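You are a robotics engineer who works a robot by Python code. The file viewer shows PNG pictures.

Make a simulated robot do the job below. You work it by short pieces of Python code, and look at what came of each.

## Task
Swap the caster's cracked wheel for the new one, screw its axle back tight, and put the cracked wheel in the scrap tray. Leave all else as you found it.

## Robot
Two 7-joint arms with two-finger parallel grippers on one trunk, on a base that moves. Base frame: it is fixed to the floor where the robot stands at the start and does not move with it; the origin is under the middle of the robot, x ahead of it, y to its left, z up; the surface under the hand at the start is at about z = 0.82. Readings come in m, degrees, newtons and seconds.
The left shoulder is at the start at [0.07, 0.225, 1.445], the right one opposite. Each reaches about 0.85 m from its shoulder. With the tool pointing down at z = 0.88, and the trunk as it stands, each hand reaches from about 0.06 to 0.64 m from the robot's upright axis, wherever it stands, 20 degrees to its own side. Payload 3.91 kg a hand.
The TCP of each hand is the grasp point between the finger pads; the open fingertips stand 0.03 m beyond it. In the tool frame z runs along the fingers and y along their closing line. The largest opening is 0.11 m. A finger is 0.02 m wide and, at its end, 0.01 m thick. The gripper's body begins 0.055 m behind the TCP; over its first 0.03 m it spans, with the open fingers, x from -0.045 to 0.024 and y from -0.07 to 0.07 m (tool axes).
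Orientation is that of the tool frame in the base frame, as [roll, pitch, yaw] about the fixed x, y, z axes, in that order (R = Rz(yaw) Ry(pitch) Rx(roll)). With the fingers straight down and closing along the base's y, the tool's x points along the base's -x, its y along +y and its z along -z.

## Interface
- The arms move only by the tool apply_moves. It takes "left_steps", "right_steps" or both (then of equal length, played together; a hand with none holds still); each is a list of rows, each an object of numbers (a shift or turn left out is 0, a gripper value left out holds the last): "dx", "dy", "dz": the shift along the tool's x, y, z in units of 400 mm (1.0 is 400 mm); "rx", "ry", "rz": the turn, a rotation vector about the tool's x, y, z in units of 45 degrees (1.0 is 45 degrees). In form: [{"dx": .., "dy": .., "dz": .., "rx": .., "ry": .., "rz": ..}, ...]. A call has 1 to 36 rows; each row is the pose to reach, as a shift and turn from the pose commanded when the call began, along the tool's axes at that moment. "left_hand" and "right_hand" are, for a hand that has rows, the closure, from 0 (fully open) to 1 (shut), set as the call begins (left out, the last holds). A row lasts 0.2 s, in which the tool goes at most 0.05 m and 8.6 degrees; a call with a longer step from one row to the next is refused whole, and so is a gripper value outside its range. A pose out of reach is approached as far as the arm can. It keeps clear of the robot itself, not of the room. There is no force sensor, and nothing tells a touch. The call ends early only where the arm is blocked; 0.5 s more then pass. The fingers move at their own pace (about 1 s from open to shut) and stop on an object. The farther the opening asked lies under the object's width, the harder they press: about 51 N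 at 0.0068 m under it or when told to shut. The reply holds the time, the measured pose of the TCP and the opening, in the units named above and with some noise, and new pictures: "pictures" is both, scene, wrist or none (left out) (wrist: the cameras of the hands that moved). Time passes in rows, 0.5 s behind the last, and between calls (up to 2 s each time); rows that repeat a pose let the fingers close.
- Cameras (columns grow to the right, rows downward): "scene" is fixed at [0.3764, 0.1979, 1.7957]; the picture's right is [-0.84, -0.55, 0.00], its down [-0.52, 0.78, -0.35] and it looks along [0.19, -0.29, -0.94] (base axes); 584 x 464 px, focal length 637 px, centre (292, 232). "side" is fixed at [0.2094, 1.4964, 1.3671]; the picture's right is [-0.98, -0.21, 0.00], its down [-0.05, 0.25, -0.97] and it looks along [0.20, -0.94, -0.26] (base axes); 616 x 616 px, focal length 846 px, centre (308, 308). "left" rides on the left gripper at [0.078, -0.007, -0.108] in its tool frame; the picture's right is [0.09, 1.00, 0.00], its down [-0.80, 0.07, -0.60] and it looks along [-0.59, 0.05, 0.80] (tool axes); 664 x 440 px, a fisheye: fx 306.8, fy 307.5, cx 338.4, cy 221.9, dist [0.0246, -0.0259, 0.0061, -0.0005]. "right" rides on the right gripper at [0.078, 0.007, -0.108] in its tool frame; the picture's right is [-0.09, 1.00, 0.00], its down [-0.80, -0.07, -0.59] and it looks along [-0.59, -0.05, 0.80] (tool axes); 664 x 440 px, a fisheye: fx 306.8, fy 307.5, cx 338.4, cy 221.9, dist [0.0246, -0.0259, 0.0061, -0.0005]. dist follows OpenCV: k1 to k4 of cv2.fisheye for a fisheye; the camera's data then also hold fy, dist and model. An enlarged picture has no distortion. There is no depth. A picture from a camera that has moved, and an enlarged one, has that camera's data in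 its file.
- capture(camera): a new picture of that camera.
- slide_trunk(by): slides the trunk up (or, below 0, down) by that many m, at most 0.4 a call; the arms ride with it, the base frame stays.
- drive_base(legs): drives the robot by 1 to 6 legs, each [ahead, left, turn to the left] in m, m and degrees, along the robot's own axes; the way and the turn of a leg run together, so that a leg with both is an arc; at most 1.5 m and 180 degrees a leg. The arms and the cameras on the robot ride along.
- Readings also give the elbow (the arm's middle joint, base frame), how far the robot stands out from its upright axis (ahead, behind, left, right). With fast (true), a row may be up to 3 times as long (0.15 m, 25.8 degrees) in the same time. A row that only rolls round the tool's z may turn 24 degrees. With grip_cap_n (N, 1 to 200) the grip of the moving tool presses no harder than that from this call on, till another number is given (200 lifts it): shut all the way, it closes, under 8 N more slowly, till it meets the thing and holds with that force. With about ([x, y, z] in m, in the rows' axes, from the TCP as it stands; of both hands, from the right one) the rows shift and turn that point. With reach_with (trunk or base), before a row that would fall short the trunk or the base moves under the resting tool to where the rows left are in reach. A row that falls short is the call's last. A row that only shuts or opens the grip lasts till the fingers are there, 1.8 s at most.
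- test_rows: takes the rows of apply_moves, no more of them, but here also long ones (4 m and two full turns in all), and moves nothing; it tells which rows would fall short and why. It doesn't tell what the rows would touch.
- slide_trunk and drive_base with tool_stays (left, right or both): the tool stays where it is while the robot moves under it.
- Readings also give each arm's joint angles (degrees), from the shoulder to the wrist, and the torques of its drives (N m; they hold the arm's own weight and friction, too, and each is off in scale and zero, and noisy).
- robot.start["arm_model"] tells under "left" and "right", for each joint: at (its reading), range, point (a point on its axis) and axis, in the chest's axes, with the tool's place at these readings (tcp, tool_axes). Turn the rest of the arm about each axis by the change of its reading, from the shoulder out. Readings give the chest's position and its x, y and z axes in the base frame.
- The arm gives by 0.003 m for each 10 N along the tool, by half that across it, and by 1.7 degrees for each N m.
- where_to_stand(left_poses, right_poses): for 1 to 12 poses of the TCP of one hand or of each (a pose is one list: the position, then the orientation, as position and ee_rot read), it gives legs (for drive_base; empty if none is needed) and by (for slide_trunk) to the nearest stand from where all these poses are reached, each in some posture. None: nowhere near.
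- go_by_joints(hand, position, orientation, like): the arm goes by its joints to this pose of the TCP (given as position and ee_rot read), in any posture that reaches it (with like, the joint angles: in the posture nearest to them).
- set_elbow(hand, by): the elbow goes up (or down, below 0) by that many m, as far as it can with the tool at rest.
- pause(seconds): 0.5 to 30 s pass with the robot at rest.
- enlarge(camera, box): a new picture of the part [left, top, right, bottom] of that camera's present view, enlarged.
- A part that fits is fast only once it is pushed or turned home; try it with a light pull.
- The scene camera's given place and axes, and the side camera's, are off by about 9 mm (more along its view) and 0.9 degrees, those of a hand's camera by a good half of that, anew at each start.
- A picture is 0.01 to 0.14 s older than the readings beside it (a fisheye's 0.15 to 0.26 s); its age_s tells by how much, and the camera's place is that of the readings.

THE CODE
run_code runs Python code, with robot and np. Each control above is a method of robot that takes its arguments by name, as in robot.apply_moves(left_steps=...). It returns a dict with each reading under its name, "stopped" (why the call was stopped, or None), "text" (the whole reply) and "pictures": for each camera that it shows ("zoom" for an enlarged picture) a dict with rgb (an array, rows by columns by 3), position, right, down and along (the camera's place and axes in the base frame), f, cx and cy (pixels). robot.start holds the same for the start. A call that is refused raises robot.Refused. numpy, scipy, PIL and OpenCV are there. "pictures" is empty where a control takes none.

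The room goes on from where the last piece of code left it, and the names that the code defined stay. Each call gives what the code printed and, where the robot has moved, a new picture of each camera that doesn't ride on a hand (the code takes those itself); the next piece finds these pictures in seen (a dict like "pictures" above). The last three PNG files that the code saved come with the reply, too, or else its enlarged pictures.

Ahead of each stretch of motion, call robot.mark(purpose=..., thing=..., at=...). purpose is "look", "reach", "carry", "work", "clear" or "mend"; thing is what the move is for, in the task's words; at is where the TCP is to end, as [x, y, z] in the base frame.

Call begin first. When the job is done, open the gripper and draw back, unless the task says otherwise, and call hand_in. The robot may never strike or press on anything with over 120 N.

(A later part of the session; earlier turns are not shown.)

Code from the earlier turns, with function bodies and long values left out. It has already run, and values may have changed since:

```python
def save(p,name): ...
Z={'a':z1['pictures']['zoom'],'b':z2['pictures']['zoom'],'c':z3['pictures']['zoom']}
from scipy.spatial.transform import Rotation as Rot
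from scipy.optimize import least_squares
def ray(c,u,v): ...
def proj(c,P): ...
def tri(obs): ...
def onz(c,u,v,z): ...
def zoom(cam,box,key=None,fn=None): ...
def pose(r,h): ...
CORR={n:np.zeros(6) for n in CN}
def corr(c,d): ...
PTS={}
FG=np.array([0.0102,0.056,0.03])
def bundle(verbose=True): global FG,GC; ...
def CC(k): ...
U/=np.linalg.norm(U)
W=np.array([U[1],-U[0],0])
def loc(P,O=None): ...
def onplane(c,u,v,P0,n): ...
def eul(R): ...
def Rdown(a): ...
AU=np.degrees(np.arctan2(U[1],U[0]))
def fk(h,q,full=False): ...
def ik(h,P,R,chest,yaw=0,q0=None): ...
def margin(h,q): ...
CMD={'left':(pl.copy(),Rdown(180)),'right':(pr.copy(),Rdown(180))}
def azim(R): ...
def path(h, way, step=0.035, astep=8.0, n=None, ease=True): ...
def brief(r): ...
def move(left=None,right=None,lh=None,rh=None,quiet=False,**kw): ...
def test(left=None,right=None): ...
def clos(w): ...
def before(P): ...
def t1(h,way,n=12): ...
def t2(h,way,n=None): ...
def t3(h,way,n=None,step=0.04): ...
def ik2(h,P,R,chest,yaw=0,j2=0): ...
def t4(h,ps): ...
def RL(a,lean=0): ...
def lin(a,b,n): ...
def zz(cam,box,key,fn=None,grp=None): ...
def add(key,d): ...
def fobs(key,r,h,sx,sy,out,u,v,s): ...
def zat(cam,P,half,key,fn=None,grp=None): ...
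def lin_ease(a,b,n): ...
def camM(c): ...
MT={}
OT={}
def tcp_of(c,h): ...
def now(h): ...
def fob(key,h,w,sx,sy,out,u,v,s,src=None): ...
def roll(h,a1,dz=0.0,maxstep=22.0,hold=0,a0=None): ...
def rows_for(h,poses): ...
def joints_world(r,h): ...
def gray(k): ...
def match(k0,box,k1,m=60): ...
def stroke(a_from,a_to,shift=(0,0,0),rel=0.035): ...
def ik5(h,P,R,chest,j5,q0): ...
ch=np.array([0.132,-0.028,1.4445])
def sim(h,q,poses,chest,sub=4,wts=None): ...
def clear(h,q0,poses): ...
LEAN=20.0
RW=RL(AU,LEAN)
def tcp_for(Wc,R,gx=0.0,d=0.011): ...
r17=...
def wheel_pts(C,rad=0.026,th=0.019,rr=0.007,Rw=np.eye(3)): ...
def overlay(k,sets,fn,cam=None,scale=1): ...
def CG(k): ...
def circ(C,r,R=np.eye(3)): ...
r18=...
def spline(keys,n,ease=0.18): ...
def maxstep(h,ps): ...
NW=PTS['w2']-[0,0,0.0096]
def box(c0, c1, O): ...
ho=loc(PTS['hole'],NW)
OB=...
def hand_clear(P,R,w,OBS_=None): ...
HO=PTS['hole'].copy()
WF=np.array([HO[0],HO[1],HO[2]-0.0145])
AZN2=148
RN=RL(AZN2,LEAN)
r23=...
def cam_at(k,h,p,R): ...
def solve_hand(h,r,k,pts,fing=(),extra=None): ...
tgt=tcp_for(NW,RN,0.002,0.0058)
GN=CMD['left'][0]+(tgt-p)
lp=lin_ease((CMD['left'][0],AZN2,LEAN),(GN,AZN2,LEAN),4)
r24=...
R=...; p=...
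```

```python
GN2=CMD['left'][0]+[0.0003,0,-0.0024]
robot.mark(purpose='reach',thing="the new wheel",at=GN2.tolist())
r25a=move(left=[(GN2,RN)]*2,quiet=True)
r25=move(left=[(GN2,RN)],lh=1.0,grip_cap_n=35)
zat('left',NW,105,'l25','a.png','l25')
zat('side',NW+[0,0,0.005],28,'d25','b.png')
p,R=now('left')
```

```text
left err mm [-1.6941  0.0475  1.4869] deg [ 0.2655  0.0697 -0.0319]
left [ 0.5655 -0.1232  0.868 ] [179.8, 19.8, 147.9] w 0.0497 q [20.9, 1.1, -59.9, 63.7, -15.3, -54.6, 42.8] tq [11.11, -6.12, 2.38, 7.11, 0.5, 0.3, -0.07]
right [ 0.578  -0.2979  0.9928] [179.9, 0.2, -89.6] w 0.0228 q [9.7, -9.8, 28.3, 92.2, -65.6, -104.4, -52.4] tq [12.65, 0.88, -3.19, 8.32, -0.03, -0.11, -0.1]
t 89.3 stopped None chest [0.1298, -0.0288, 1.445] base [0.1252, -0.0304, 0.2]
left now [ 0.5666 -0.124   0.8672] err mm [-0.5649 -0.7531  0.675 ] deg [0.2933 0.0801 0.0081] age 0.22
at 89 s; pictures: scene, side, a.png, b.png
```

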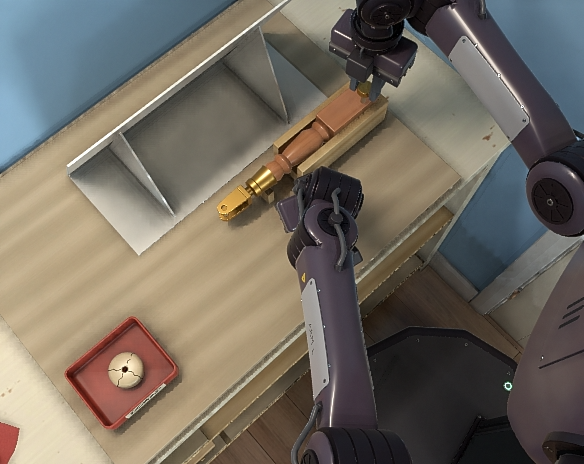

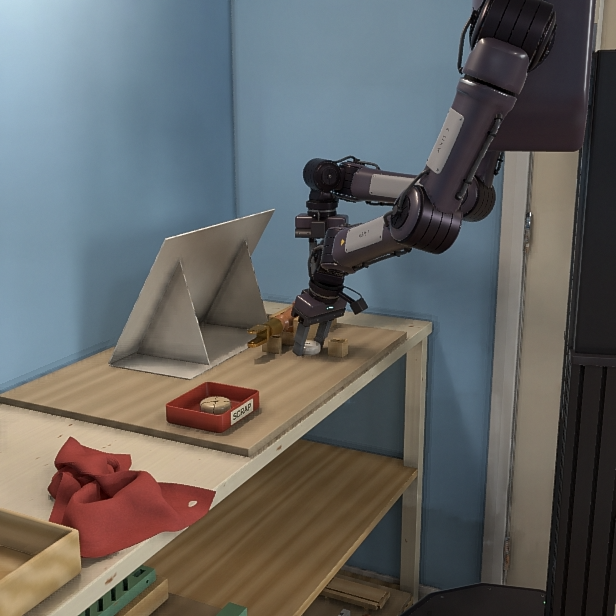

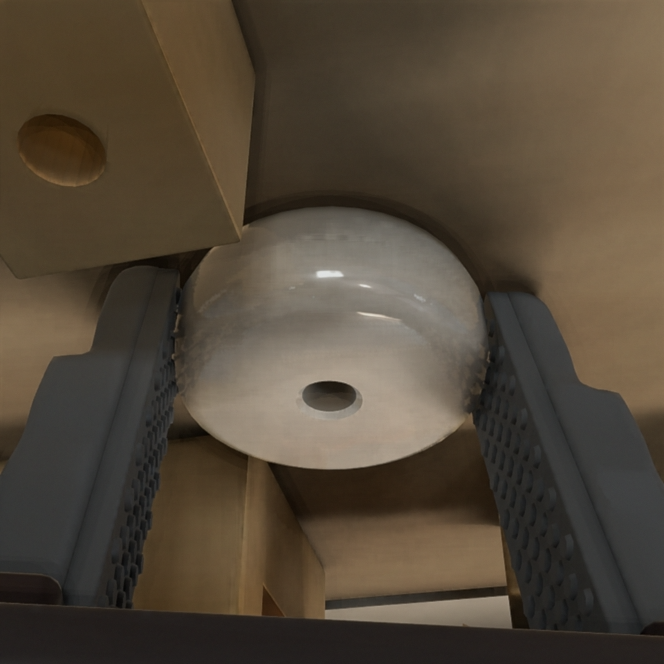

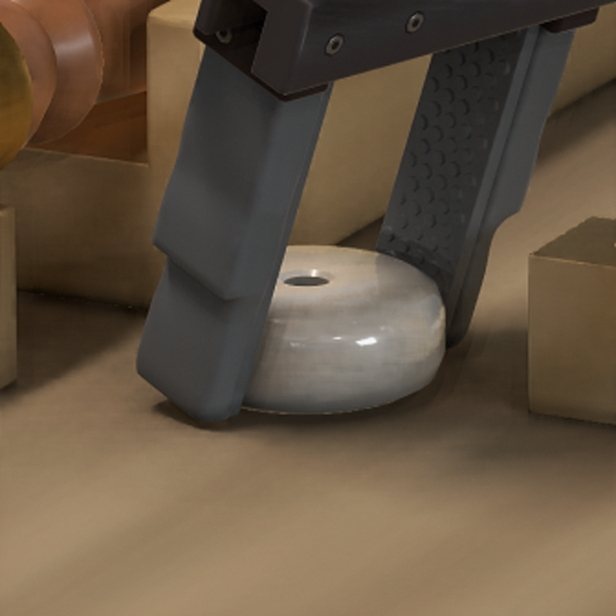

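```python
P0=CMD['left'][0].copy(); WT=np.array([0.0022,0,0.0250])  # wheel centre in tool
GF=WF-RW@WT+[0.002,0.0005,-0.001]
PF=GF+0.046*U
def wheel_clear(P,R):
    C=P+R@WT; d=9
    for n,X in OB.items():
        q=X-C; d=min(d,np.hypot(np.maximum(0,np.hypot(q[:,0],q[:,1])-0.026),np.maximum(0,abs(q[:,2])-0.01)).min())
    return round(d*1000,1)
OB['fork']=box((ho[0]-50,ho[1]-13,870),(ho[0]+12,ho[1]+13,902),NW)
for nm,keys in {
 'A':[(P0+[0,0,0.02],AZN2,LEAN),(P0+0.03*U+[0,0,0.048],AZN2-12,LEAN),(PF+0.0*U-0.06*W+[0,0,0.012],AU+25,LEAN),(PF+0.012*U-0.015*W+[0,0,0.002],AU+6,LEAN),(PF,AU,LEAN)],
 'B':[(P0+[0,0,0.02],AZN2,LEAN),(P0+0.03*U+[0,0,0.048],AZN2,LEAN),(PF+0.0*U-0.06*W+[0,0,0.012],AZN2-10,LEAN),(PF+0.02*U-0.015*W+[0,0,0.002],AU+35,LEAN),(PF,AU,LEAN)],
 'C':[(P0+[0,0,0.02],AZN2,LEAN),(P0+0.02*U+[0,0,0.06],AZN2-45,LEAN),(PF+0.0*U-0.06*W+[0,0,0.012],AU,LEAN),(PF+0.012*U-0.015*W+[0,0,0.002],AU,LEAN),(PF,AU,LEAN)]}.items():
    lp=[(P0+[0,0,0.007],RN),(P0+[0,0,0.02],RN)]+spline(keys,15,0.05)
    print(nm,maxstep('left',lp),min(min(hand_clear(P,R,0.05).values()) for P,R in lp),[wheel_clear(P,R) for P,R in lp])
    t4('left',lp+lin((PF,AU,LEAN),(GF,AU,LEAN),4))
    Q=sim('left',r25['left_joint angles'],lp+lin((PF,AU,LEAN),(GF,AU,LEAN),4),ch); print(np.round(Q[[3,7,11,16,20]]))
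q=np.array(r25['left_joint angles'])
for j5 in (-15,0,15,30):
    q,e,pts=ik5('left',P0+[0,0,0.04],RN,ch,j5,q); Q=sim('left',q,lp[3:]+lin((PF,AU,LEAN),(GF,AU,LEAN),4),ch); print(np.round(q),pts[3],np.round(Q[-1]))
```

```text
A (np.float64(0.027637586475791502), np.float64(6.3051743232484565)) 17.6 [np.float64(16.2), np.float64(16.2), np.float64(19.5), np.float64(23.6), np.float64(23.7), np.float64(23.8), np.float64(25.8), np.float64(29.5), np.float64(28.0), np.float64(29.9), np.float64(29.7), np.float64(24.5), np.float64(20.4), np.float64(19.4), np.float64(20.8), np.float64(18.0), np.float64(9.0)]
   left every row is in reach
[[ 20.   5. -53.  73. -27. -58.  40.]
 [ 22.  13. -42.  75. -51. -50.  31.]
 [ 33.  15. -42.  60. -65. -37.  11.]
 [ 55.  -3. -47.  11. -63. -25. -24.]
 [ 54.  -7. -48.  12. -61. -27. -20.]]
B (np.float64(0.04012759012548497), np.float64(7.734417138355286)) 17.6 [np.float64(16.2), np.float64(16.2), np.float64(21.8), np.float64(23.0), np.float64(22.8), np.float64(25.8), np.float64(25.7), np.float64(28.7), np.float64(26.2), np.float64(26.4), np.float64(28.7), np.float64(30.2), np.float64(29.3), np.float64(26.4), np.float64(21.9), np.float64(16.0), np.float64(9.0)]
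   left every row is in reach
[[ 18.   6. -52.  76. -23. -62.  44.]
 [ 18.  16. -35.  77. -45. -53.  37.]
 [ 34.  12. -38.  53. -57. -39.  14.]
 [ 54.  -3. -45.  12. -62. -27. -24.]
 [ 53.  -7. -46.  13. -61. -29. -21.]]
C (np.float64(0.03984654236964774), np.float64(7.7812610844193495)) 14.8 [np.float64(16.2), np.float64(16.2), np.float64(16.3), np.float64(16.9), np.float64(18.2), np.float64(20.2), np.float64(22.9), np.float64(25.9), np.float64(26.5), np.float64(27.8), np.float64(34.3), np.float64(31.9), np.float64(32.9), np.float64(25.3), np.float64(19.5), np.float64(20.7), np.float64(9.0)]
   left every row is in reach
[[ 21.   3. -54.  70. -29. -56.  38.]
 [ 26.   5. -49.  69. -52. -50.  27.]
 [ 36.  13. -47.  60. -70. -34.   4.]
 [ 55.  -4. -48.  10. -63. -24. -23.]
 [ 54.  -7. -49.  12. -61. -26. -20.]]
[ 17.   1. -54.  72. -15. -62.  37.] [0.2988 0.189  1.1616] [ 51.  -6. -41.  16. -60. -33. -24.]
[ 10.  -3. -47.  72.  -0. -63.  16.] [0.2659 0.1654 1.1536] [ 41.  -7. -17.  27. -52. -56. -40.]
[  5. -10. -41.  72.  15. -62.  -6.] [0.2396 0.1337 1.154 ] [ 33. -11.  -3.  37. -37. -69. -60.]
[  0. -20. -32.  70.  30. -57. -30.] [0.2173 0.0865 1.1662] [ 29. -16.   2.  43. -19. -75. -80.]
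at 89 s; pictures: scene, side
```

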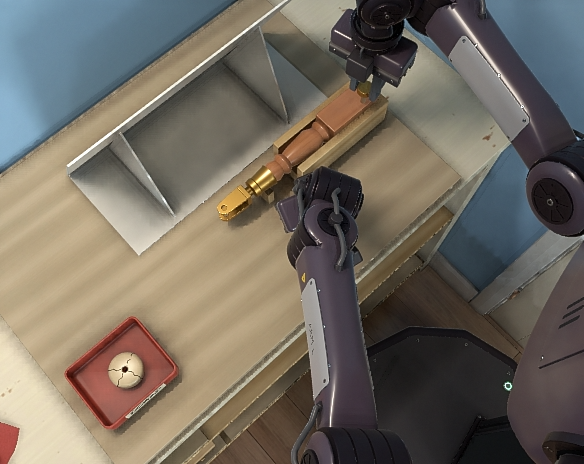

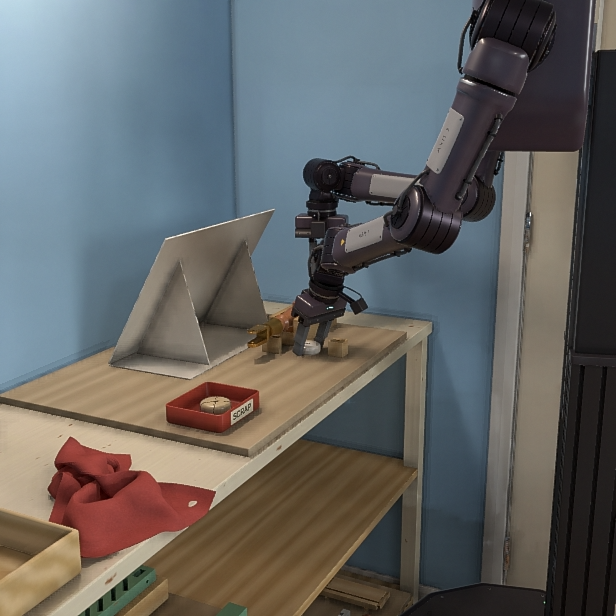

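```python
PF=GF+0.050*U
keys=[(P0+[0,0,0.02],AZN2,LEAN),(P0+0.03*U+[0,0,0.048],AZN2-12,LEAN),(PF-0.004*U-0.06*W+[0,0,0.012],AU+25,LEAN),(PF+0.005*U-0.018*W+[0,0,0.002],AU+6,LEAN),(PF,AU,LEAN)]
lp=[(P0+[0,0,0.007],RN),(P0+[0,0,0.02],RN)]+spline(keys,15,0.05)
Q=clear('left',r25['left_joint angles'],lp); q=Q[-1]
for j5 in (-63,-66,-62,-55,-45):
    q,e,pts=ik5('left',PF,RW,ch,j5,q); print(np.round(q),round(e,1),pts[3],loc(pts[4]),loc(pts[5]))
print(r17['left_elbow'],r18['left_elbow'],[wheel_clear(P,R) for P,R in lp])
```

```text
left end q [ 55.  -3. -47.  10. -63. -25. -24.] min dist joint-centre to panel edge 0.09 elbow U 0.258 j5 range -66.0 -16.0
[ 57.  -4. -51.   7. -63. -20. -23.] 0.0 [0.4544 0.1595 1.2925] [ 169.3567   -8.2962 1146.5671] [ 122.5897    1.8622 1088.7973]
[ 57.  -5. -57.   7. -64. -16. -20.] 0.6 [0.4551 0.1571 1.2944] [ 165.1677   -5.5982 1150.4738] [ 122.5451    1.2366 1089.1199]
[ 58.  -6. -52.   3. -62. -19. -24.] 0.1 [0.4569 0.1498 1.2998] [ 167.4929   -7.8516 1148.0253] [ 122.5985    1.9853 1088.7342]
[ 57.  -6. -44.   3. -61. -25. -29.] 1.6 [0.4564 0.1537 1.2977] [ 172.2078  -11.7978 1142.227 ] [ 122.7043    3.4675 1087.9677]
[ 57.  -6. -36.   3. -59. -32. -34.] 3.7 [0.4555 0.1571 1.2951] [ 175.4555  -16.1945 1135.6666] [ 122.8608    5.6515 1086.8378]
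[0.3671, 0.1492, 1.2012] [0.3744, 0.1392, 1.21] [np.float64(16.2), np.float64(16.2), np.float64(19.5), np.float64(23.6), np.float64(23.7), np.float64(23.7), np.float64(25.8), np.float64(29.4), np.float64(27.8), np.float64(29.8), np.float64(29.7), np.float64(24.6), np.float64(20.3), np.float64(18.0), np.float64(18.0), np.float64(17.0), np.float64(13.0)]
at 89 s; pictures: none, as the robot has not moved
```

```python
M=PF-0.004*U-0.055*W+[0,0,0.008]
keys=[(P0+[0,0,0.02],AZN2,LEAN),(P0+0.03*U+[0,0,0.046],AZN2-14,LEAN),(M,AU+12,LEAN)]
lp=[(P0+[0,0,0.007],RN),(P0+[0,0,0.02],RN)]+spline(keys,10,0.1)
print(maxstep('left',lp),[float(wheel_clear(P,R)) for P,R in lp],min(min(hand_clear(P,R,0.05).values()) for P,R in lp))
Q=clear('left',r25['left_joint angles'],lp); print('elbow',fk('left',Q[-1],True)[2][3]+ch)
q,e,pts=ik5('left',M,RL(AU+12,LEAN),ch,-40,np.array(r17['left_joint angles'])); print(np.round(q),pts[3]); zlow=pts[3][2]
if maxstep('left',lp)[1]<8.55 and t4('left',lp):
    robot.mark(purpose='carry',thing="the new wheel",at=PF.tolist())
    r26=move(left=lp)
    if not r26['stopped']:
        r27=robot.set_elbow(hand='left',by=round(float(zlow-r26['left_elbow'][2]),3)); brief(r27); print(r26['left_elbow'],r27['left_elbow'])
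    zat('left',CMD['left'][0]+CMD['left'][1]@WT,105,'l27','a.png','l27')
```

```text
(np.float64(0.02140790163573021), np.float64(7.07931542341962)) [16.2, 16.2, 19.4, 22.3, 23.8, 23.4, 22.1, 23.3, 23.2, 20.0, 18.9, 26.4] 8.3
   left end q [ 36.  15. -45.  57. -67. -34.   6.] min dist joint-centre to panel edge 0.158 elbow U 0.258 j5 range -67.0 -16.0
elbow [0.3821 0.2599 1.2151]
[ 15. -12.   5.  66. -40. -79. -55.] [0.2926 0.1394 1.1654]
   left every row is in reach
left err mm [-2.1801 -0.584  -1.7126] deg [-0.0933  0.1913  0.151 ]
left [0.6236 0.0226 0.9165] [-179.8, 20.1, 88.1] w 0.0498 q [35.4, 15.1, -45.1, 58.2, -66.9, -33.7, 6.5] tq [15.58, -0.29, 4.17, 5.96, 0.09, 0.3, 0.0]
right [ 0.5794 -0.2981  0.9921] [179.9, 0.1, -89.6] w 0.0228 q [9.6, -9.9, 28.4, 92.4, -65.6, -104.4, -52.5] tq [12.61, 1.05, -3.09, 8.39, -0.04, -0.1, -0.11]
t 92.9 stopped None chest [0.1326, -0.0285, 1.444] base [0.1252, -0.0304, 0.2]
left [0.6237 0.022  0.9172] [-180.0, 19.8, 88.0] w 0.0498 q [21.3, -0.1, -8.9, 59.6, -64.1, -64.4, -21.6] tq [13.84, -1.5, 0.51, 7.17, -0.13, 0.46, -0.01]
right [ 0.579  -0.2986  0.9921] [179.9, 0.2, -89.6] w 0.0228 q [9.6, -9.9, 28.4, 92.3, -65.6, -104.4, -52.4] tq [13.39, 1.46, -3.5, 7.73, 0.03, -0.05, -0.07]
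t 94.3 stopped None chest [0.131, -0.0287, 1.4439] base [0.1252, -0.0304, 0.2]
[0.3785, 0.2624, 1.2128] [0.3228, 0.1958, 1.1716]
at 94 s; pictures: scene, side, a.png
```

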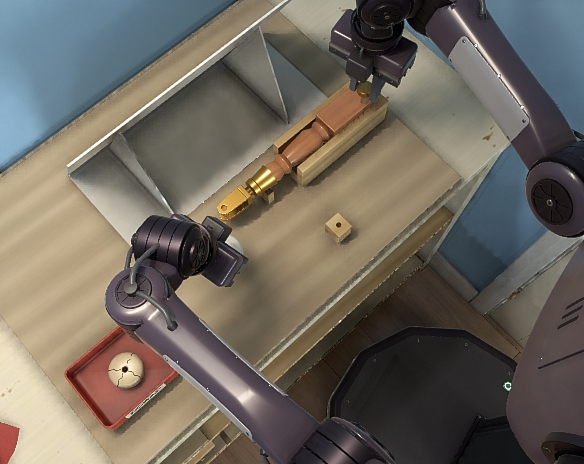

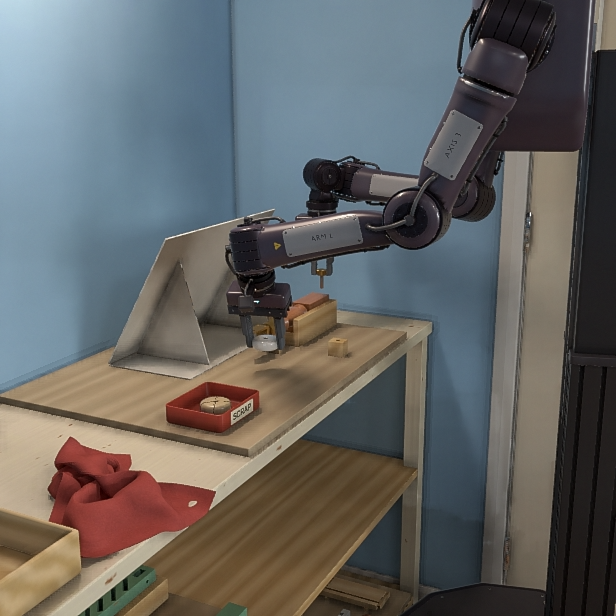

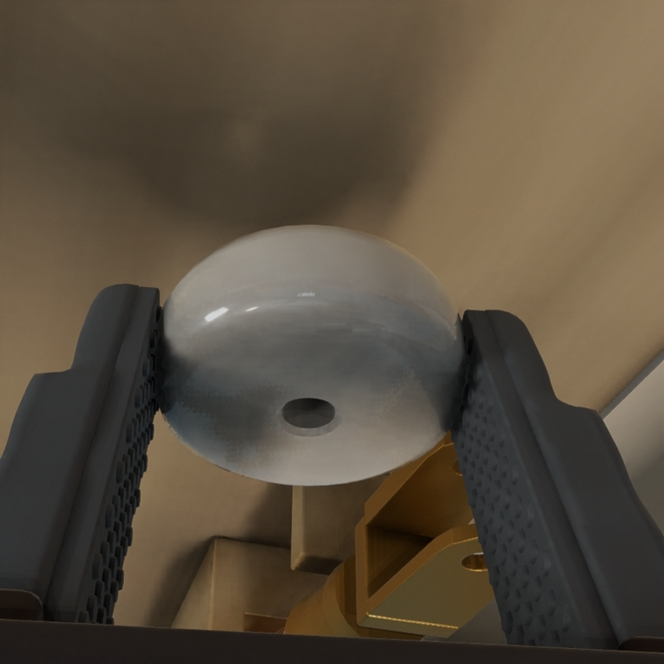

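```python
PF=GF+0.045*U+[0,0,0.001]
lp=spline([(CMD['left'][0],AU+12,LEAN),(PF+0.004*U-0.018*W+[0,0,0.002],AU+4,LEAN),(PF,AU,LEAN)],5,0.15)
print([float(wheel_clear(P,R)) for P,R in lp]); clear('left',r27['left_joint angles'],lp+lin((PF,AU,LEAN),(GF,AU,LEAN),4))
if t4('left',lp+lin((PF,AU,LEAN),(GF,AU,LEAN),4)):
    robot.mark(purpose='carry',thing="the new wheel",at=PF.tolist())
    r28=move(left=lp); now('left')
    zat('left',WF+0.03*U,105,'l28','a.png','l28')
    zat('side',WF+0.025*U,30,'d28','b.png')
    zat('scene',WF+0.02*U,34,'s28','c.png')
```

```text
[20.1, 14.9, 12.1, 10.5, 8.0]
   left end q [ 40.  -7. -15.  28. -51. -58. -42.] min dist joint-centre to panel edge 0.09 elbow U 0.251 j5 range -63.0 -51.0
   left every row is in reach
left err mm [-2.9745 -1.6972 -2.0126] deg [ 0.0739 -0.1157 -0.1463]
left [0.6759 0.0071 0.9092] [179.9, 19.9, 75.7] w 0.0498 q [40.0, -2.6, -13.5, 30.5, -56.3, -57.6, -40.7] tq [17.39, -2.02, 1.01, 6.79, -0.45, 0.25, -0.02]
right [ 0.5791 -0.2984  0.9921] [179.9, 0.1, -89.6] w 0.0228 q [9.5, -9.9, 28.4, 92.5, -65.7, -104.4, -52.5] tq [12.58, 1.04, -3.41, 8.0, 0.0, -0.07, -0.08]
t 95.8 stopped None chest [0.1318, -0.0299, 1.4438] base [0.1252, -0.0304, 0.2]
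left now [0.6767 0.0078 0.9114] err mm [-2.1681 -1.0382  0.1509] deg [ 0.1484 -0.1363 -0.0033] age 0.228
at 96 s; pictures: scene, side, a.png, b.png, c.png
```

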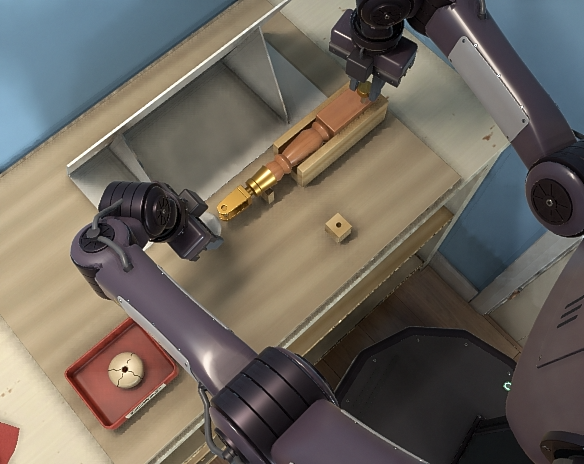

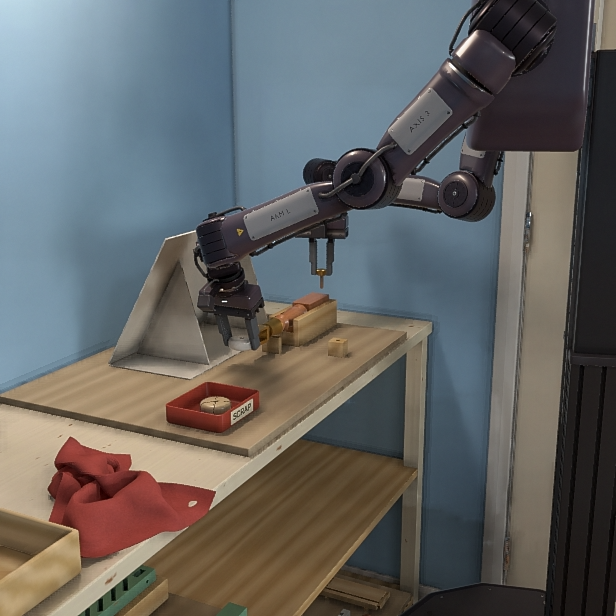

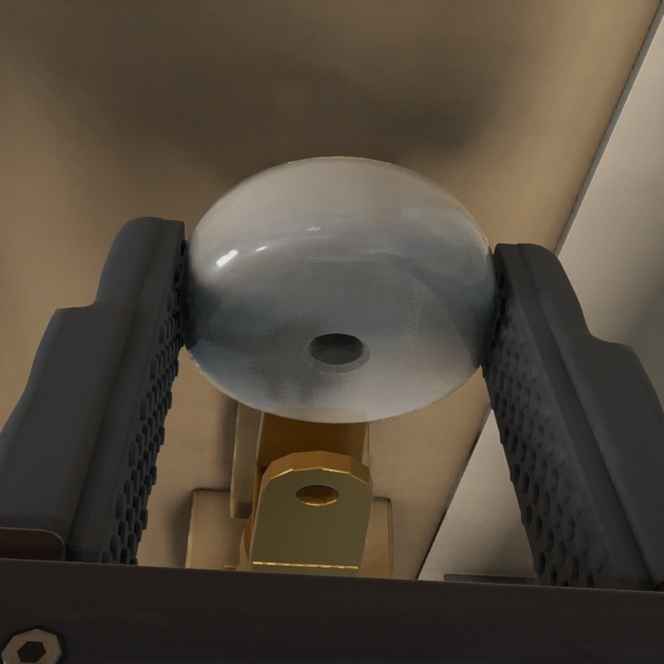

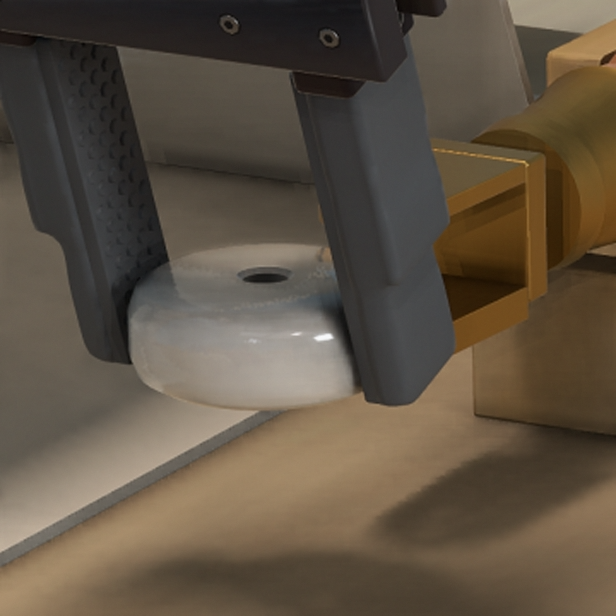

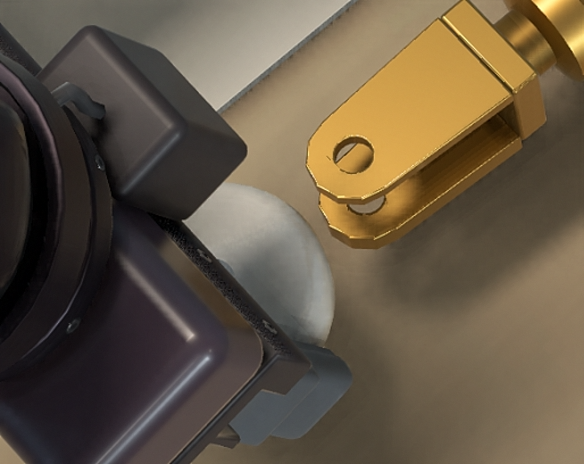

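```python
print('hole in s28',proj(CC('s28'),HO),'k in d28',proj(CC('d28'),PTS['k2-']))
p,R=solve_hand('left',r28,'l28',[('l28',PTS['hole'],(317.5,494)),('l28',PTS['k2-'],(252,563)),('l28',PTS['k2+'],(359,567))])
cl=cam_at('l28','left',p,R)
Wt,e=tri([(cl,338,353),(CC('d28'),264,274.5)]); print('wheel top',loc(Wt,HO),e,'in tool',R.T@(Wt-p)*1000)
Wc=Wt-[0,0,0.0097]
def wp(C): return wheel_pts(C,rad=0.0258,th=0.0194,rr=0.007)
overlay('l28',[(wp(Wc),(0,255,0)),(circ(Wt,0.0055),(255,0,0)),(circ(HO,0.0044),(255,0,0))],'a.png',cam=cl)
overlay('d28',[(wp(Wc),(0,255,0)),(circ(Wt,0.0055),(255,0,0))],'b.png')
overlay('s28',[(wp(Wc),(0,255,0)),(circ(HO,0.0044),(255,0,0))],'c.png')
print('gap',HO[2]-0.0249,HO[2]-0.0038,'wheel',Wt[2]-0.0194,Wt[2])
```

```text
hole in s28 [354.6533 154.3494] k in d28 [526.8744 162.7539]
hand [0.6762 0.0077 0.9102] vs cmd [-2.6837 -1.0715 -1.0365] res [-0.1  0.2 -0.1  0.1 -0.  -0.2  0.6  0.5 -1.1 -0.5  0.4 -0.2]
wheel top [ 42.9592  -0.4178 898.3525] [0.0002 0.0002] in tool [-3.3255  0.0992 13.7705]
gap 0.8765678366170518 0.8976678366170519 wheel 0.8789524847830807 0.8983524847830807
at 96 s; pictures: a.png, b.png, c.png
```

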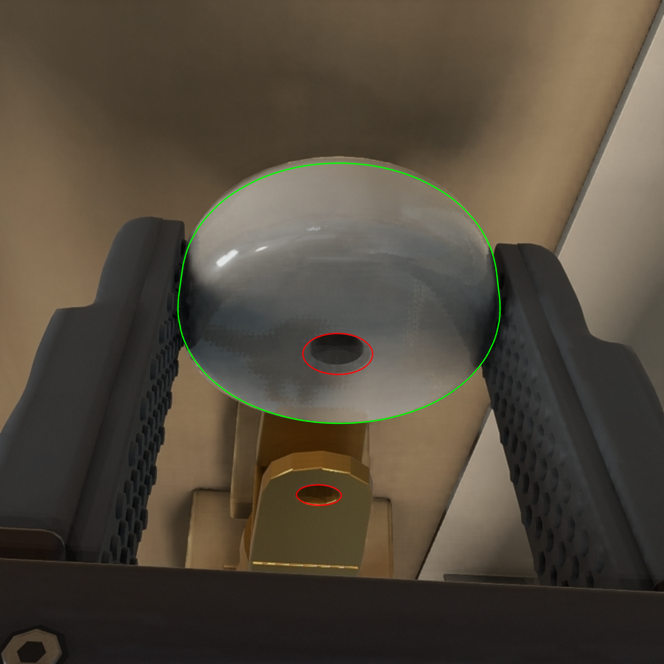

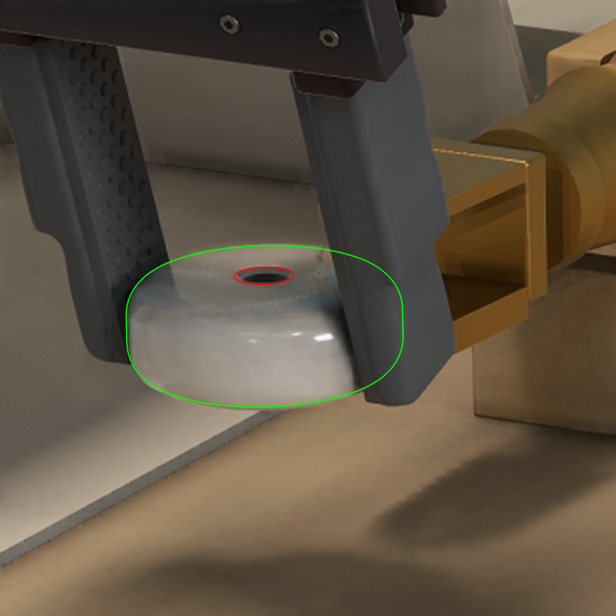

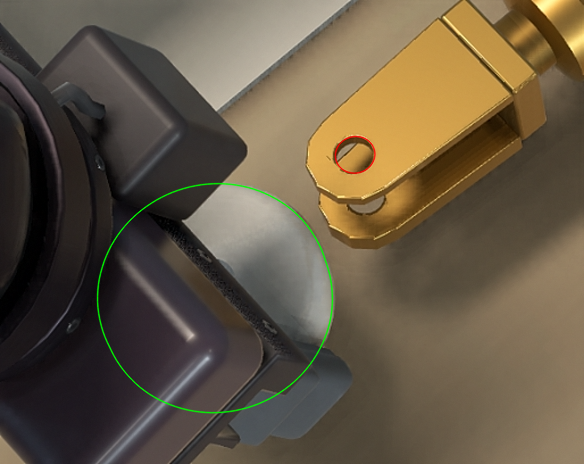

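```python
Pa=CMD['left'][0].copy(); D=-0.0430*U+0.0004*W; 
lp=[(Pa+D*s+[0,0,-0.0015*min(1,s/0.1)],RW) for s in (0.1,0.25,0.45,0.65,0.82,0.94,1.0,1.0)]
if t4('left',lp):
    robot.mark(purpose='carry',thing="the new wheel",at=lp[-1][0].tolist())
    r29=move(left=lp); now('left')
    zat('left',WF+[0,0,0.008],70,'l29','a.png','l29')
    zat('side',WF,26,'d29','b.png')
    zat('scene',WF,26,'s29','c.png')
```

```text
left every row is in reach
left err mm [-1.6727  0.7013 -0.9126] deg [ 0.0741 -0.1155  0.0537]
left [ 0.6671 -0.0323  0.9088] [179.9, 19.9, 75.9] w 0.0498 q [39.2, -6.1, -16.1, 30.9, -53.0, -57.6, -39.4] tq [17.22, -3.45, 1.2, 6.79, -0.43, 0.35, -0.07]
right [ 0.5794 -0.2985  0.9919] [179.9, 0.2, -89.6] w 0.0228 q [9.5, -9.9, 28.4, 92.4, -65.6, -104.4, -52.5] tq [12.78, 0.91, -3.18, 8.24, -0.04, -0.11, -0.1]
t 98.3 stopped None chest [0.1319, -0.0302, 1.4438] base [0.1252, -0.0304, 0.2]
left now [ 0.6659 -0.0331  0.9097] err mm [-2.8798 -0.1305  0.0236] deg [ 0.2409 -0.0007  0.0303] age 0.221
at 98 s; pictures: scene, side, a.png, b.png, c.png
```

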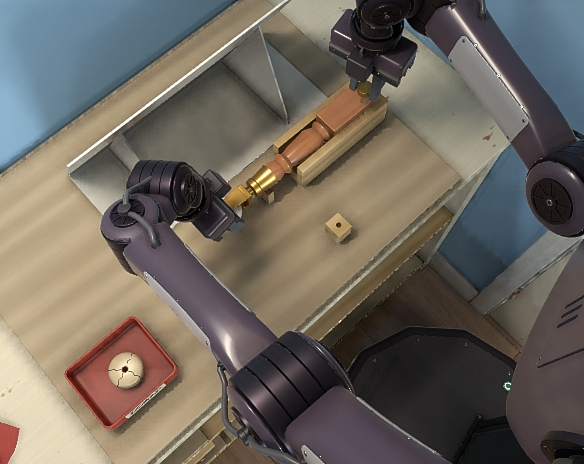

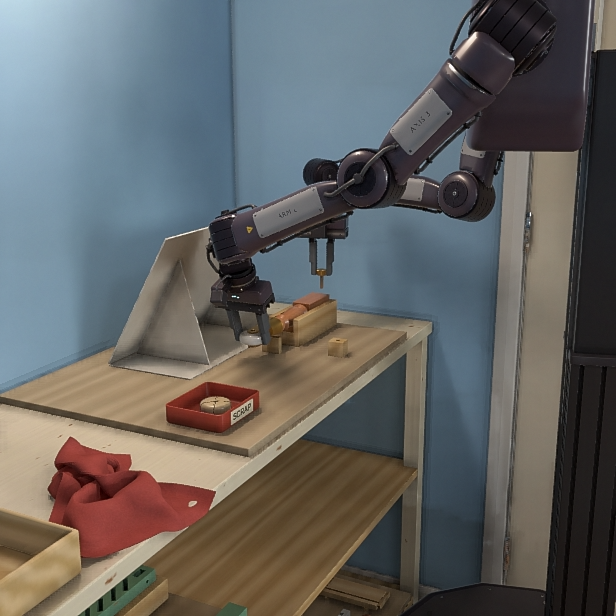

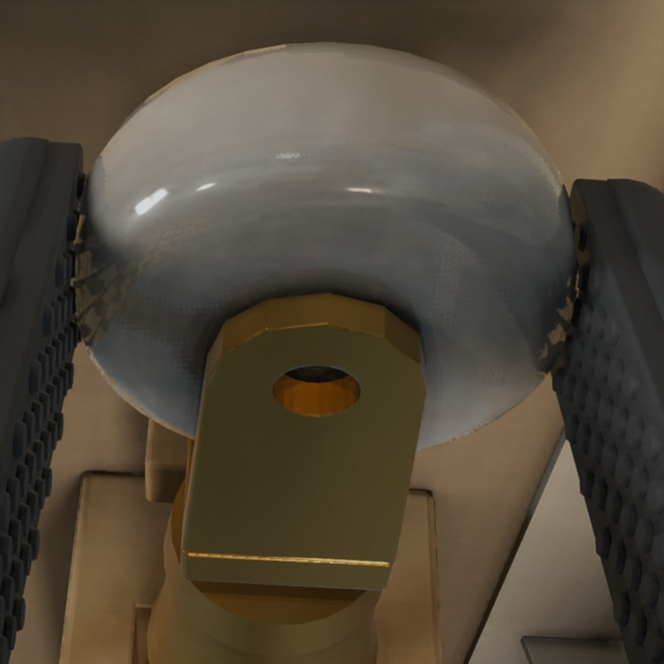

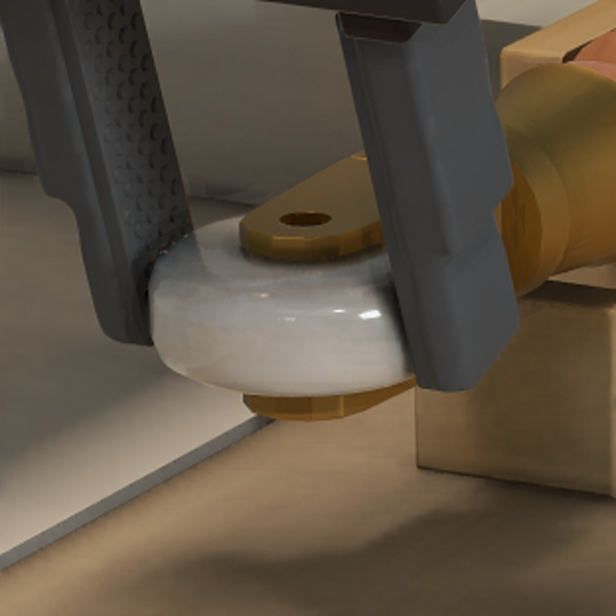

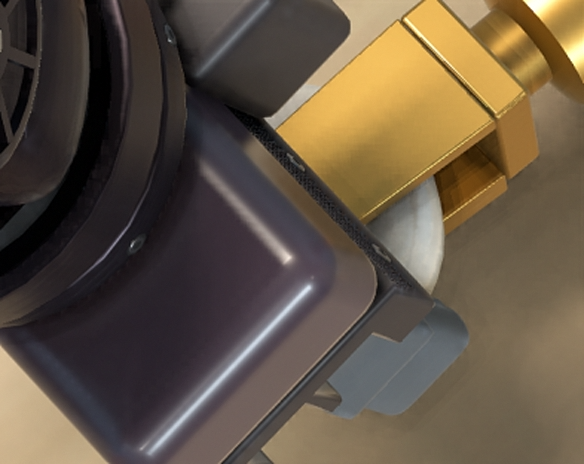

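```python
WTOP=R.T@(Wt-p); Wt28=Wt.copy()
def conv(k0,k1,uv): return np.array([(uv[0]-Z[k0]['cx'])/Z[k0]['f']*Z[k1]['f']+Z[k1]['cx'],(uv[1]-Z[k0]['cy'])/Z[k0]['f']*Z[k1]['f']+Z[k1]['cy']])
print('in-hand check: wheel near edge',conv('l28','l29',(338,156)),'hole',conv('l28','l29',(338,353)))
print('fork in side',match('d20',(245,205,350,255),'d29',15), 'scene',proj(CC('s29'),PTS['k2-']),proj(CC('s29'),PTS['k2+']))
p,R=solve_hand('left',r29,'l29',[('l29',PTS['hole'],(317,391.5)),('l29',PTS['k2-'],(183,553)),('l29',PTS['k2+'],(392,564))])
Wt=p+R@WTOP; print('wheel top',loc(Wt,HO)); cl=cam_at('l29','left',p,R)
Wc=Wt-[0,0,0.0097]; W0=np.array([HO[0],HO[1],Wc[2]])
overlay('l29',[(wp(Wc),(0,255,0)),(circ(Wt,0.0055),(0,255,0)),(circ(HO,0.0044),(255,0,0)),(circ(HO-[0,0,0.0038],0.0044),(255,0,0))],'a.png',cam=cl)
overlay('d29',[(wp(Wc),(0,255,0)),(wp(W0),(255,0,0)),(circ(HO,0.0044),(255,0,0))],'b.png')
overlay('s29',[(wp(Wc),(0,255,0)),(wp(W0),(255,0,0))],'c.png')
```

```text
in-hand check: wheel near edge [324.7557  41.4363] hole [324.7557 351.7748]
fork in side [ 1.0843 -1.2976  0.5886] scene [493.1417 122.8172] [396.6763  24.6481]
hand [ 0.6667 -0.0334  0.9091] vs cmd [-2.0248 -0.4156 -0.6309] res [ 0.2 -0.6 -0.2  0.2  0.1 -0.2  0.5  0.5 -0.2  0.1 -0.4 -0.8]
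wheel top [  0.7641   0.4582 897.2527]
at 98 s; pictures: a.png, b.png, c.png
```

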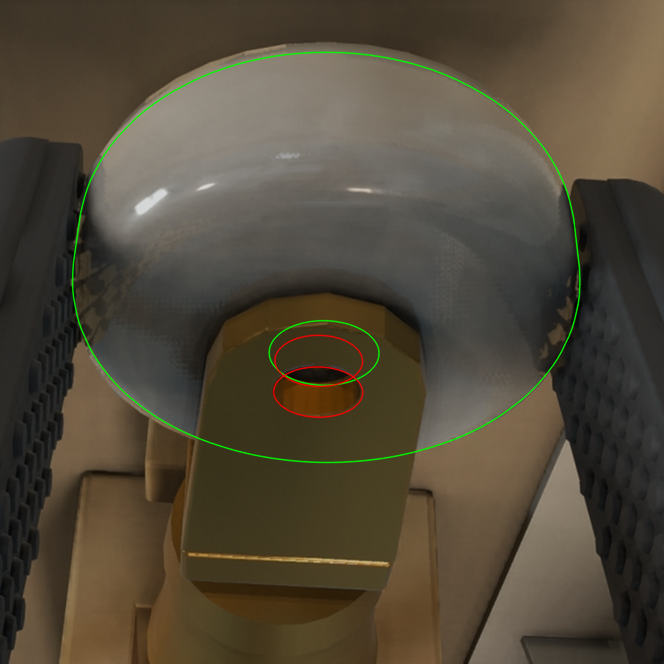

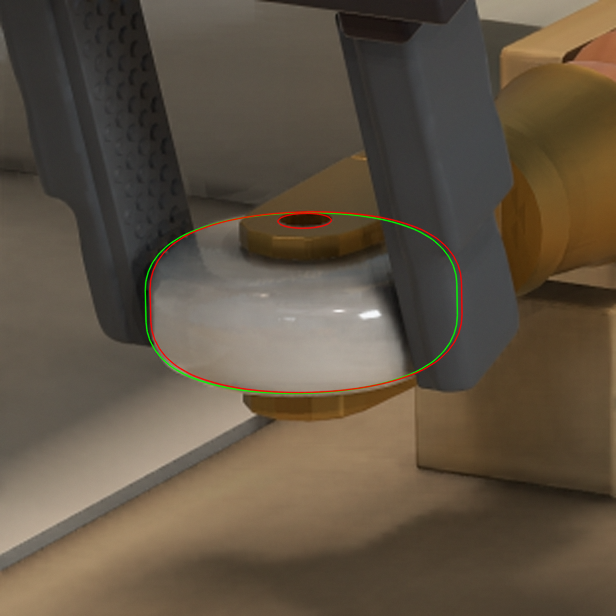

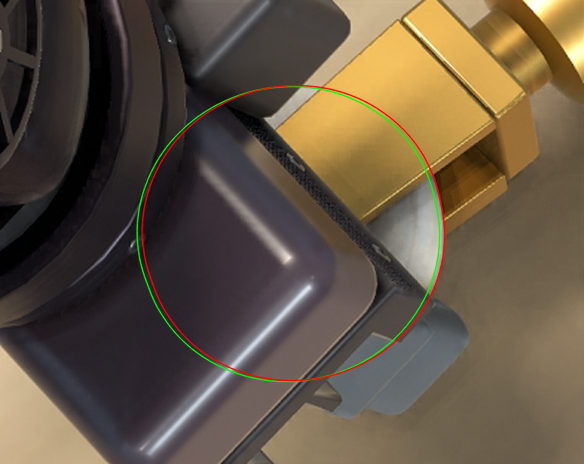

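```python
Pb=CMD['left'][0]-0.0007*U-0.00045*W+[0,0,-0.0009]
robot.mark(purpose='carry',thing="the new wheel",at=Pb.tolist())
r30=move(left=[(Pb,RW)]*2,quiet=True)
zat('left',WF+[0,0,0.008],70,'l30','a.png','l30')
zat('side',WF,26,'d30','b.png')
zat('scene',WF,26,'s30','c.png')
print('hand cam: fork',match('l29',(200,350,420,590),'l30',30),'wheel',match('l29',(120,30,520,230),'l30',30))
print('side: fork',match('d29',(245,205,350,255),'d30',15),'wheel',match('d29',(140,280,400,392),'d30',15))
print('scene: fork',match('s29',(380,20,540,170),'s30',15),'wheel',match('s29',(415,235,455,285),'s30',15))
```

```text
hand cam: fork [9.8765 2.4569 0.9346] wheel [-0.559  -0.3522  0.9975]
side: fork [0.0789 0.1272 0.9814] wheel [4.4196 2.8613 0.9933]
scene: fork [0.0035 0.0029 0.9992] wheel [4.464  2.1889 0.9926]
at 99 s; pictures: scene, side, a.png, b.png, c.png
```

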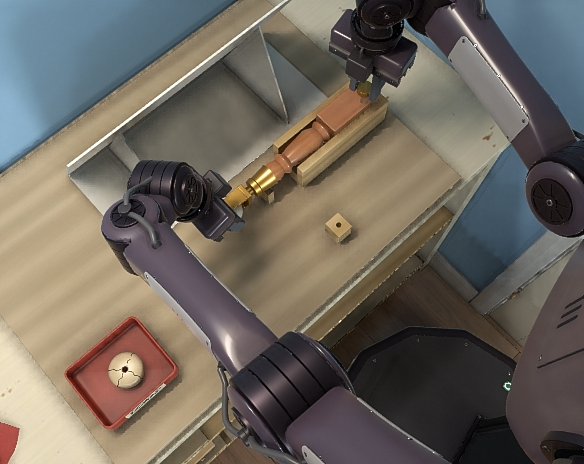

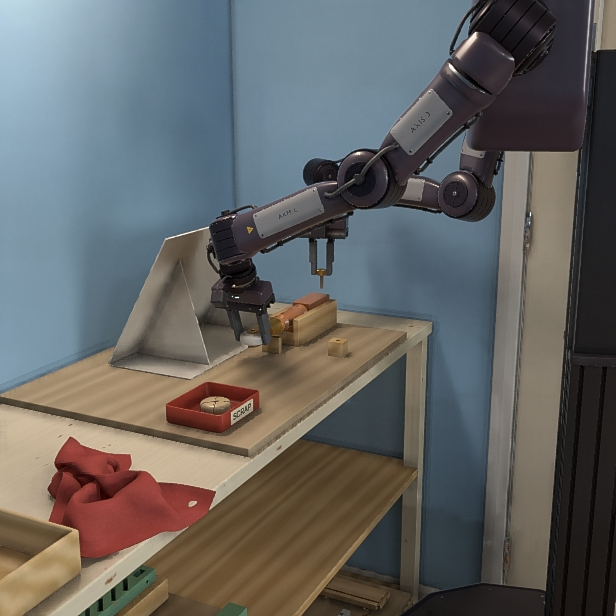

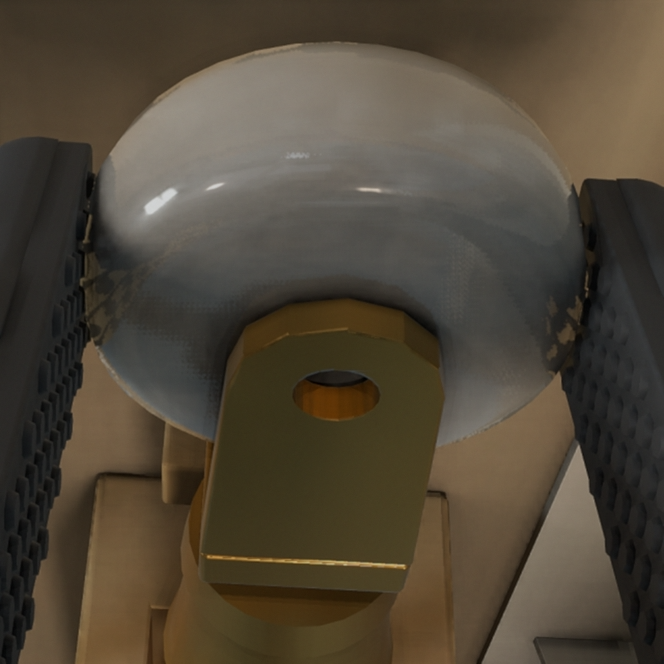

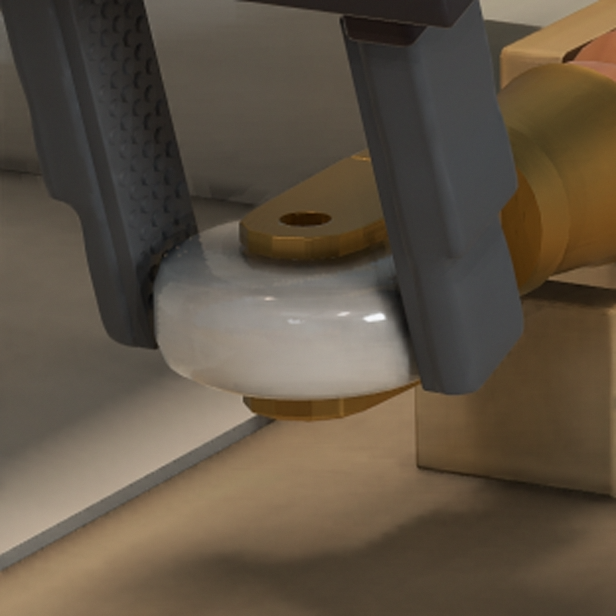

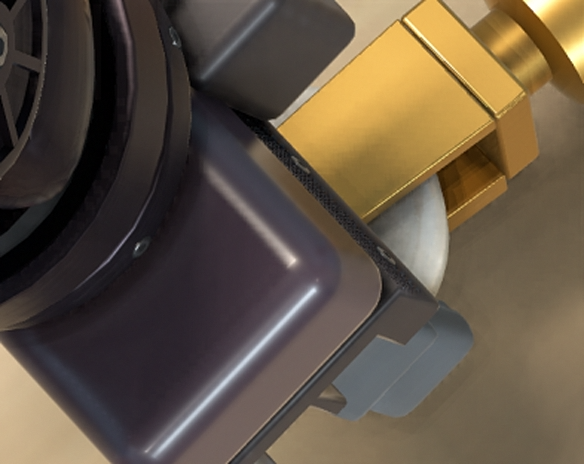

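```python
from scipy.ndimage import map_coordinates, gaussian_filter
def support(cam,C,sh,dirs):
    uv=proj(cam,wheel_pts(C,rad=sh[0],th=sh[1],rr=sh[2])); s=uv@dirs.T; i=s.argmax(0); return s.max(0),uv[i]
def edges(k,cam,C,sh,angs,rng=9):
    dirs=np.stack([np.cos(np.radians(angs)),np.sin(np.radians(angs))],1); s,pt=support(cam,C,sh,dirs)
    im=gaussian_filter(np.asarray(Z[k]['rgb']).astype(float),(0.8,0.8,0)); t=np.arange(-rng,rng+.01,0.25); out=[]
    for d,q,s0 in zip(dirs,pt,s):
        tg=np.array([-d[1],d[0]]); prof=0
        for o in (-4,-2,0,2,4):
            X=q+o*tg+t[:,None]*d; prof=prof+np.stack([map_coordinates(im[...,c],[X[:,1]-0.5,X[:,0]-0.5],order=1) for c in range(3)],1)
        g=np.linalg.norm(np.gradient(prof,axis=0),axis=1); out.append(t[g.argmax()])
    return dirs,s+np.array(out),np.array(out)
sh=np.array([0.0258,0.0196,0.007]); Cold=np.array([HO[0],HO[1],0.8864])
p18,R18=tcp_of(Z['l18'],'left'); 
class _r(dict): pass
CMDs=CMD['left']
p18,R18=solve_hand('left',r18,'l18',[('l18',PTS['hole'],(328,411)),('l18',PTS['k2-'],(240,511)),('l18',PTS['k2+'],(376,517))])
p30,R30=solve_hand('left',r30,'l30',[('l30',PTS['hole'],(336.3,395)),('l30',PTS['k2-'],(202,556)),('l30',PTS['k2+'],(408,566))])
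c18=cam_at('l18','left',p18,R18); c30=cam_at('l30','left',p30,R30)
Cnew=Cold+0.0008*U-0.0005*W+[0,0,0.0004]
for nm,(k0,c0),(k1,c1),angs in [('hand',('l18',c18),('l30',c30),np.array([50,60,70,110,120,130,140,220,235,250,270,290,305,320])),('side',('d18',CC('d18')),('d30',CC('d30')),np.array([75,80,85,90,95,100,110,120,135,150,165,180])),('scene',('s17',CC('s17')),('s30',CC('s30')),np.array([-15,-10,0,10,20]))]:
    e0=edges(k0,c0,Cold,sh,angs)[2]; e1=edges(k1,c1,Cold,sh,angs,14)[2]
    s0=Z[k0]['f']/np.linalg.norm(c0['position']-Cold)/1000; s1=Z[k1]['f']/np.linalg.norm(c1['position']-Cold)/1000
    print(nm,angs,'\n old',np.round(e0/s0,2),'\n new',np.round(e1/s1,2))
print(conv('s17','s30',(466,161)),conv('s17','s30',(383,76)),match('d18',(260,215,340,262),'d19',10))
```

```text
hand [ 0.6658 -0.0345  0.9018] vs cmd [-2.379  -0.9062 -7.0386] res [-0.3  0.6 -1.1  0.1 -0.1 -0.1  0.   0.2 -0.3 -0.4  0.1 -0.1]
hand [ 0.6659 -0.0333  0.9087] vs cmd [-2.3114  0.3074 -0.0812] res [-0.3  0.8  0.4  0.1  0.  -0.1  0.2  0.3 -1.2  0.   0.9 -0.4]
hand [ 50  60  70 110 120 130 140 220 235 250 270 290 305 320] 
 old [ 0.52  0.52  0.44  0.56  0.56  0.08  1.08  0.16  0.48  0.6   0.56  0.56  0.8  -1.44] 
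 new [ 0.16 -0.03 -0.03  1.37  0.82  1.    1.11  0.71  1.08  1.08  0.95  0.68 -0.47 -0.18]
side [ 75  80  85  90  95 100 110 120 135 150 165 180] 
 old [ 1.54  0.36  0.31 -0.36  0.41  0.2   0.05  0.31 -0.05 -0.67 -1.43  0.1 ] 
 new [ 0.29  0.21  0.17  0.12  0.12 -0.21 -0.21 -0.08 -0.17 -0.62 -0.71 -0.71]
scene [-15 -10   0  10  20] 
 old [ 0.   -0.1  -0.1   0.05  0.1 ] 
 new [0.7  0.57 0.74 0.7  0.65]
[492.7583 123.3207] [396.9883  25.243 ] [-0.0282 -0.1434  0.9802]
at 99 s; pictures: none, as the robot has not moved
```

```python
Pb=CMD['left'][0]+0.0006*W-0.0002*U+[0,0,-0.0002]
robot.mark(purpose='carry',thing="the new wheel",at=Pb.tolist())
r31=move(left=[(Pb,RW)]*2,quiet=True)
zat('left',WF+[0,0,0.008],70,'l31','a.png','l31')
zat('side',WF,26,'d31')
zat('scene',WF,26,'s31')
print('hand cam: fork',match('l29',(200,350,420,590),'l31',30),'wheel',match('l29',(120,30,520,230),'l31',30))
print('side: fork',match('d29',(245,205,350,255),'d31',15),'wheel',match('d29',(140,280,400,392),'d31',15))
print('scene: fork',match('s29',(380,20,540,170),'s31',15),'wheel',match('s29',(415,235,455,285),'s31',15))
```

```text
hand cam: fork [12.8353  2.1312  0.9795] wheel [-0.5198 -0.3049  0.9976]
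side: fork [0.0973 0.1394 0.9692] wheel [6.8612 3.5418 0.9914]
scene: fork [-0.0068  0.0132  0.9986] wheel [6.8472 2.1079 0.9961]
at 99 s; pictures: scene, side, a.png
```

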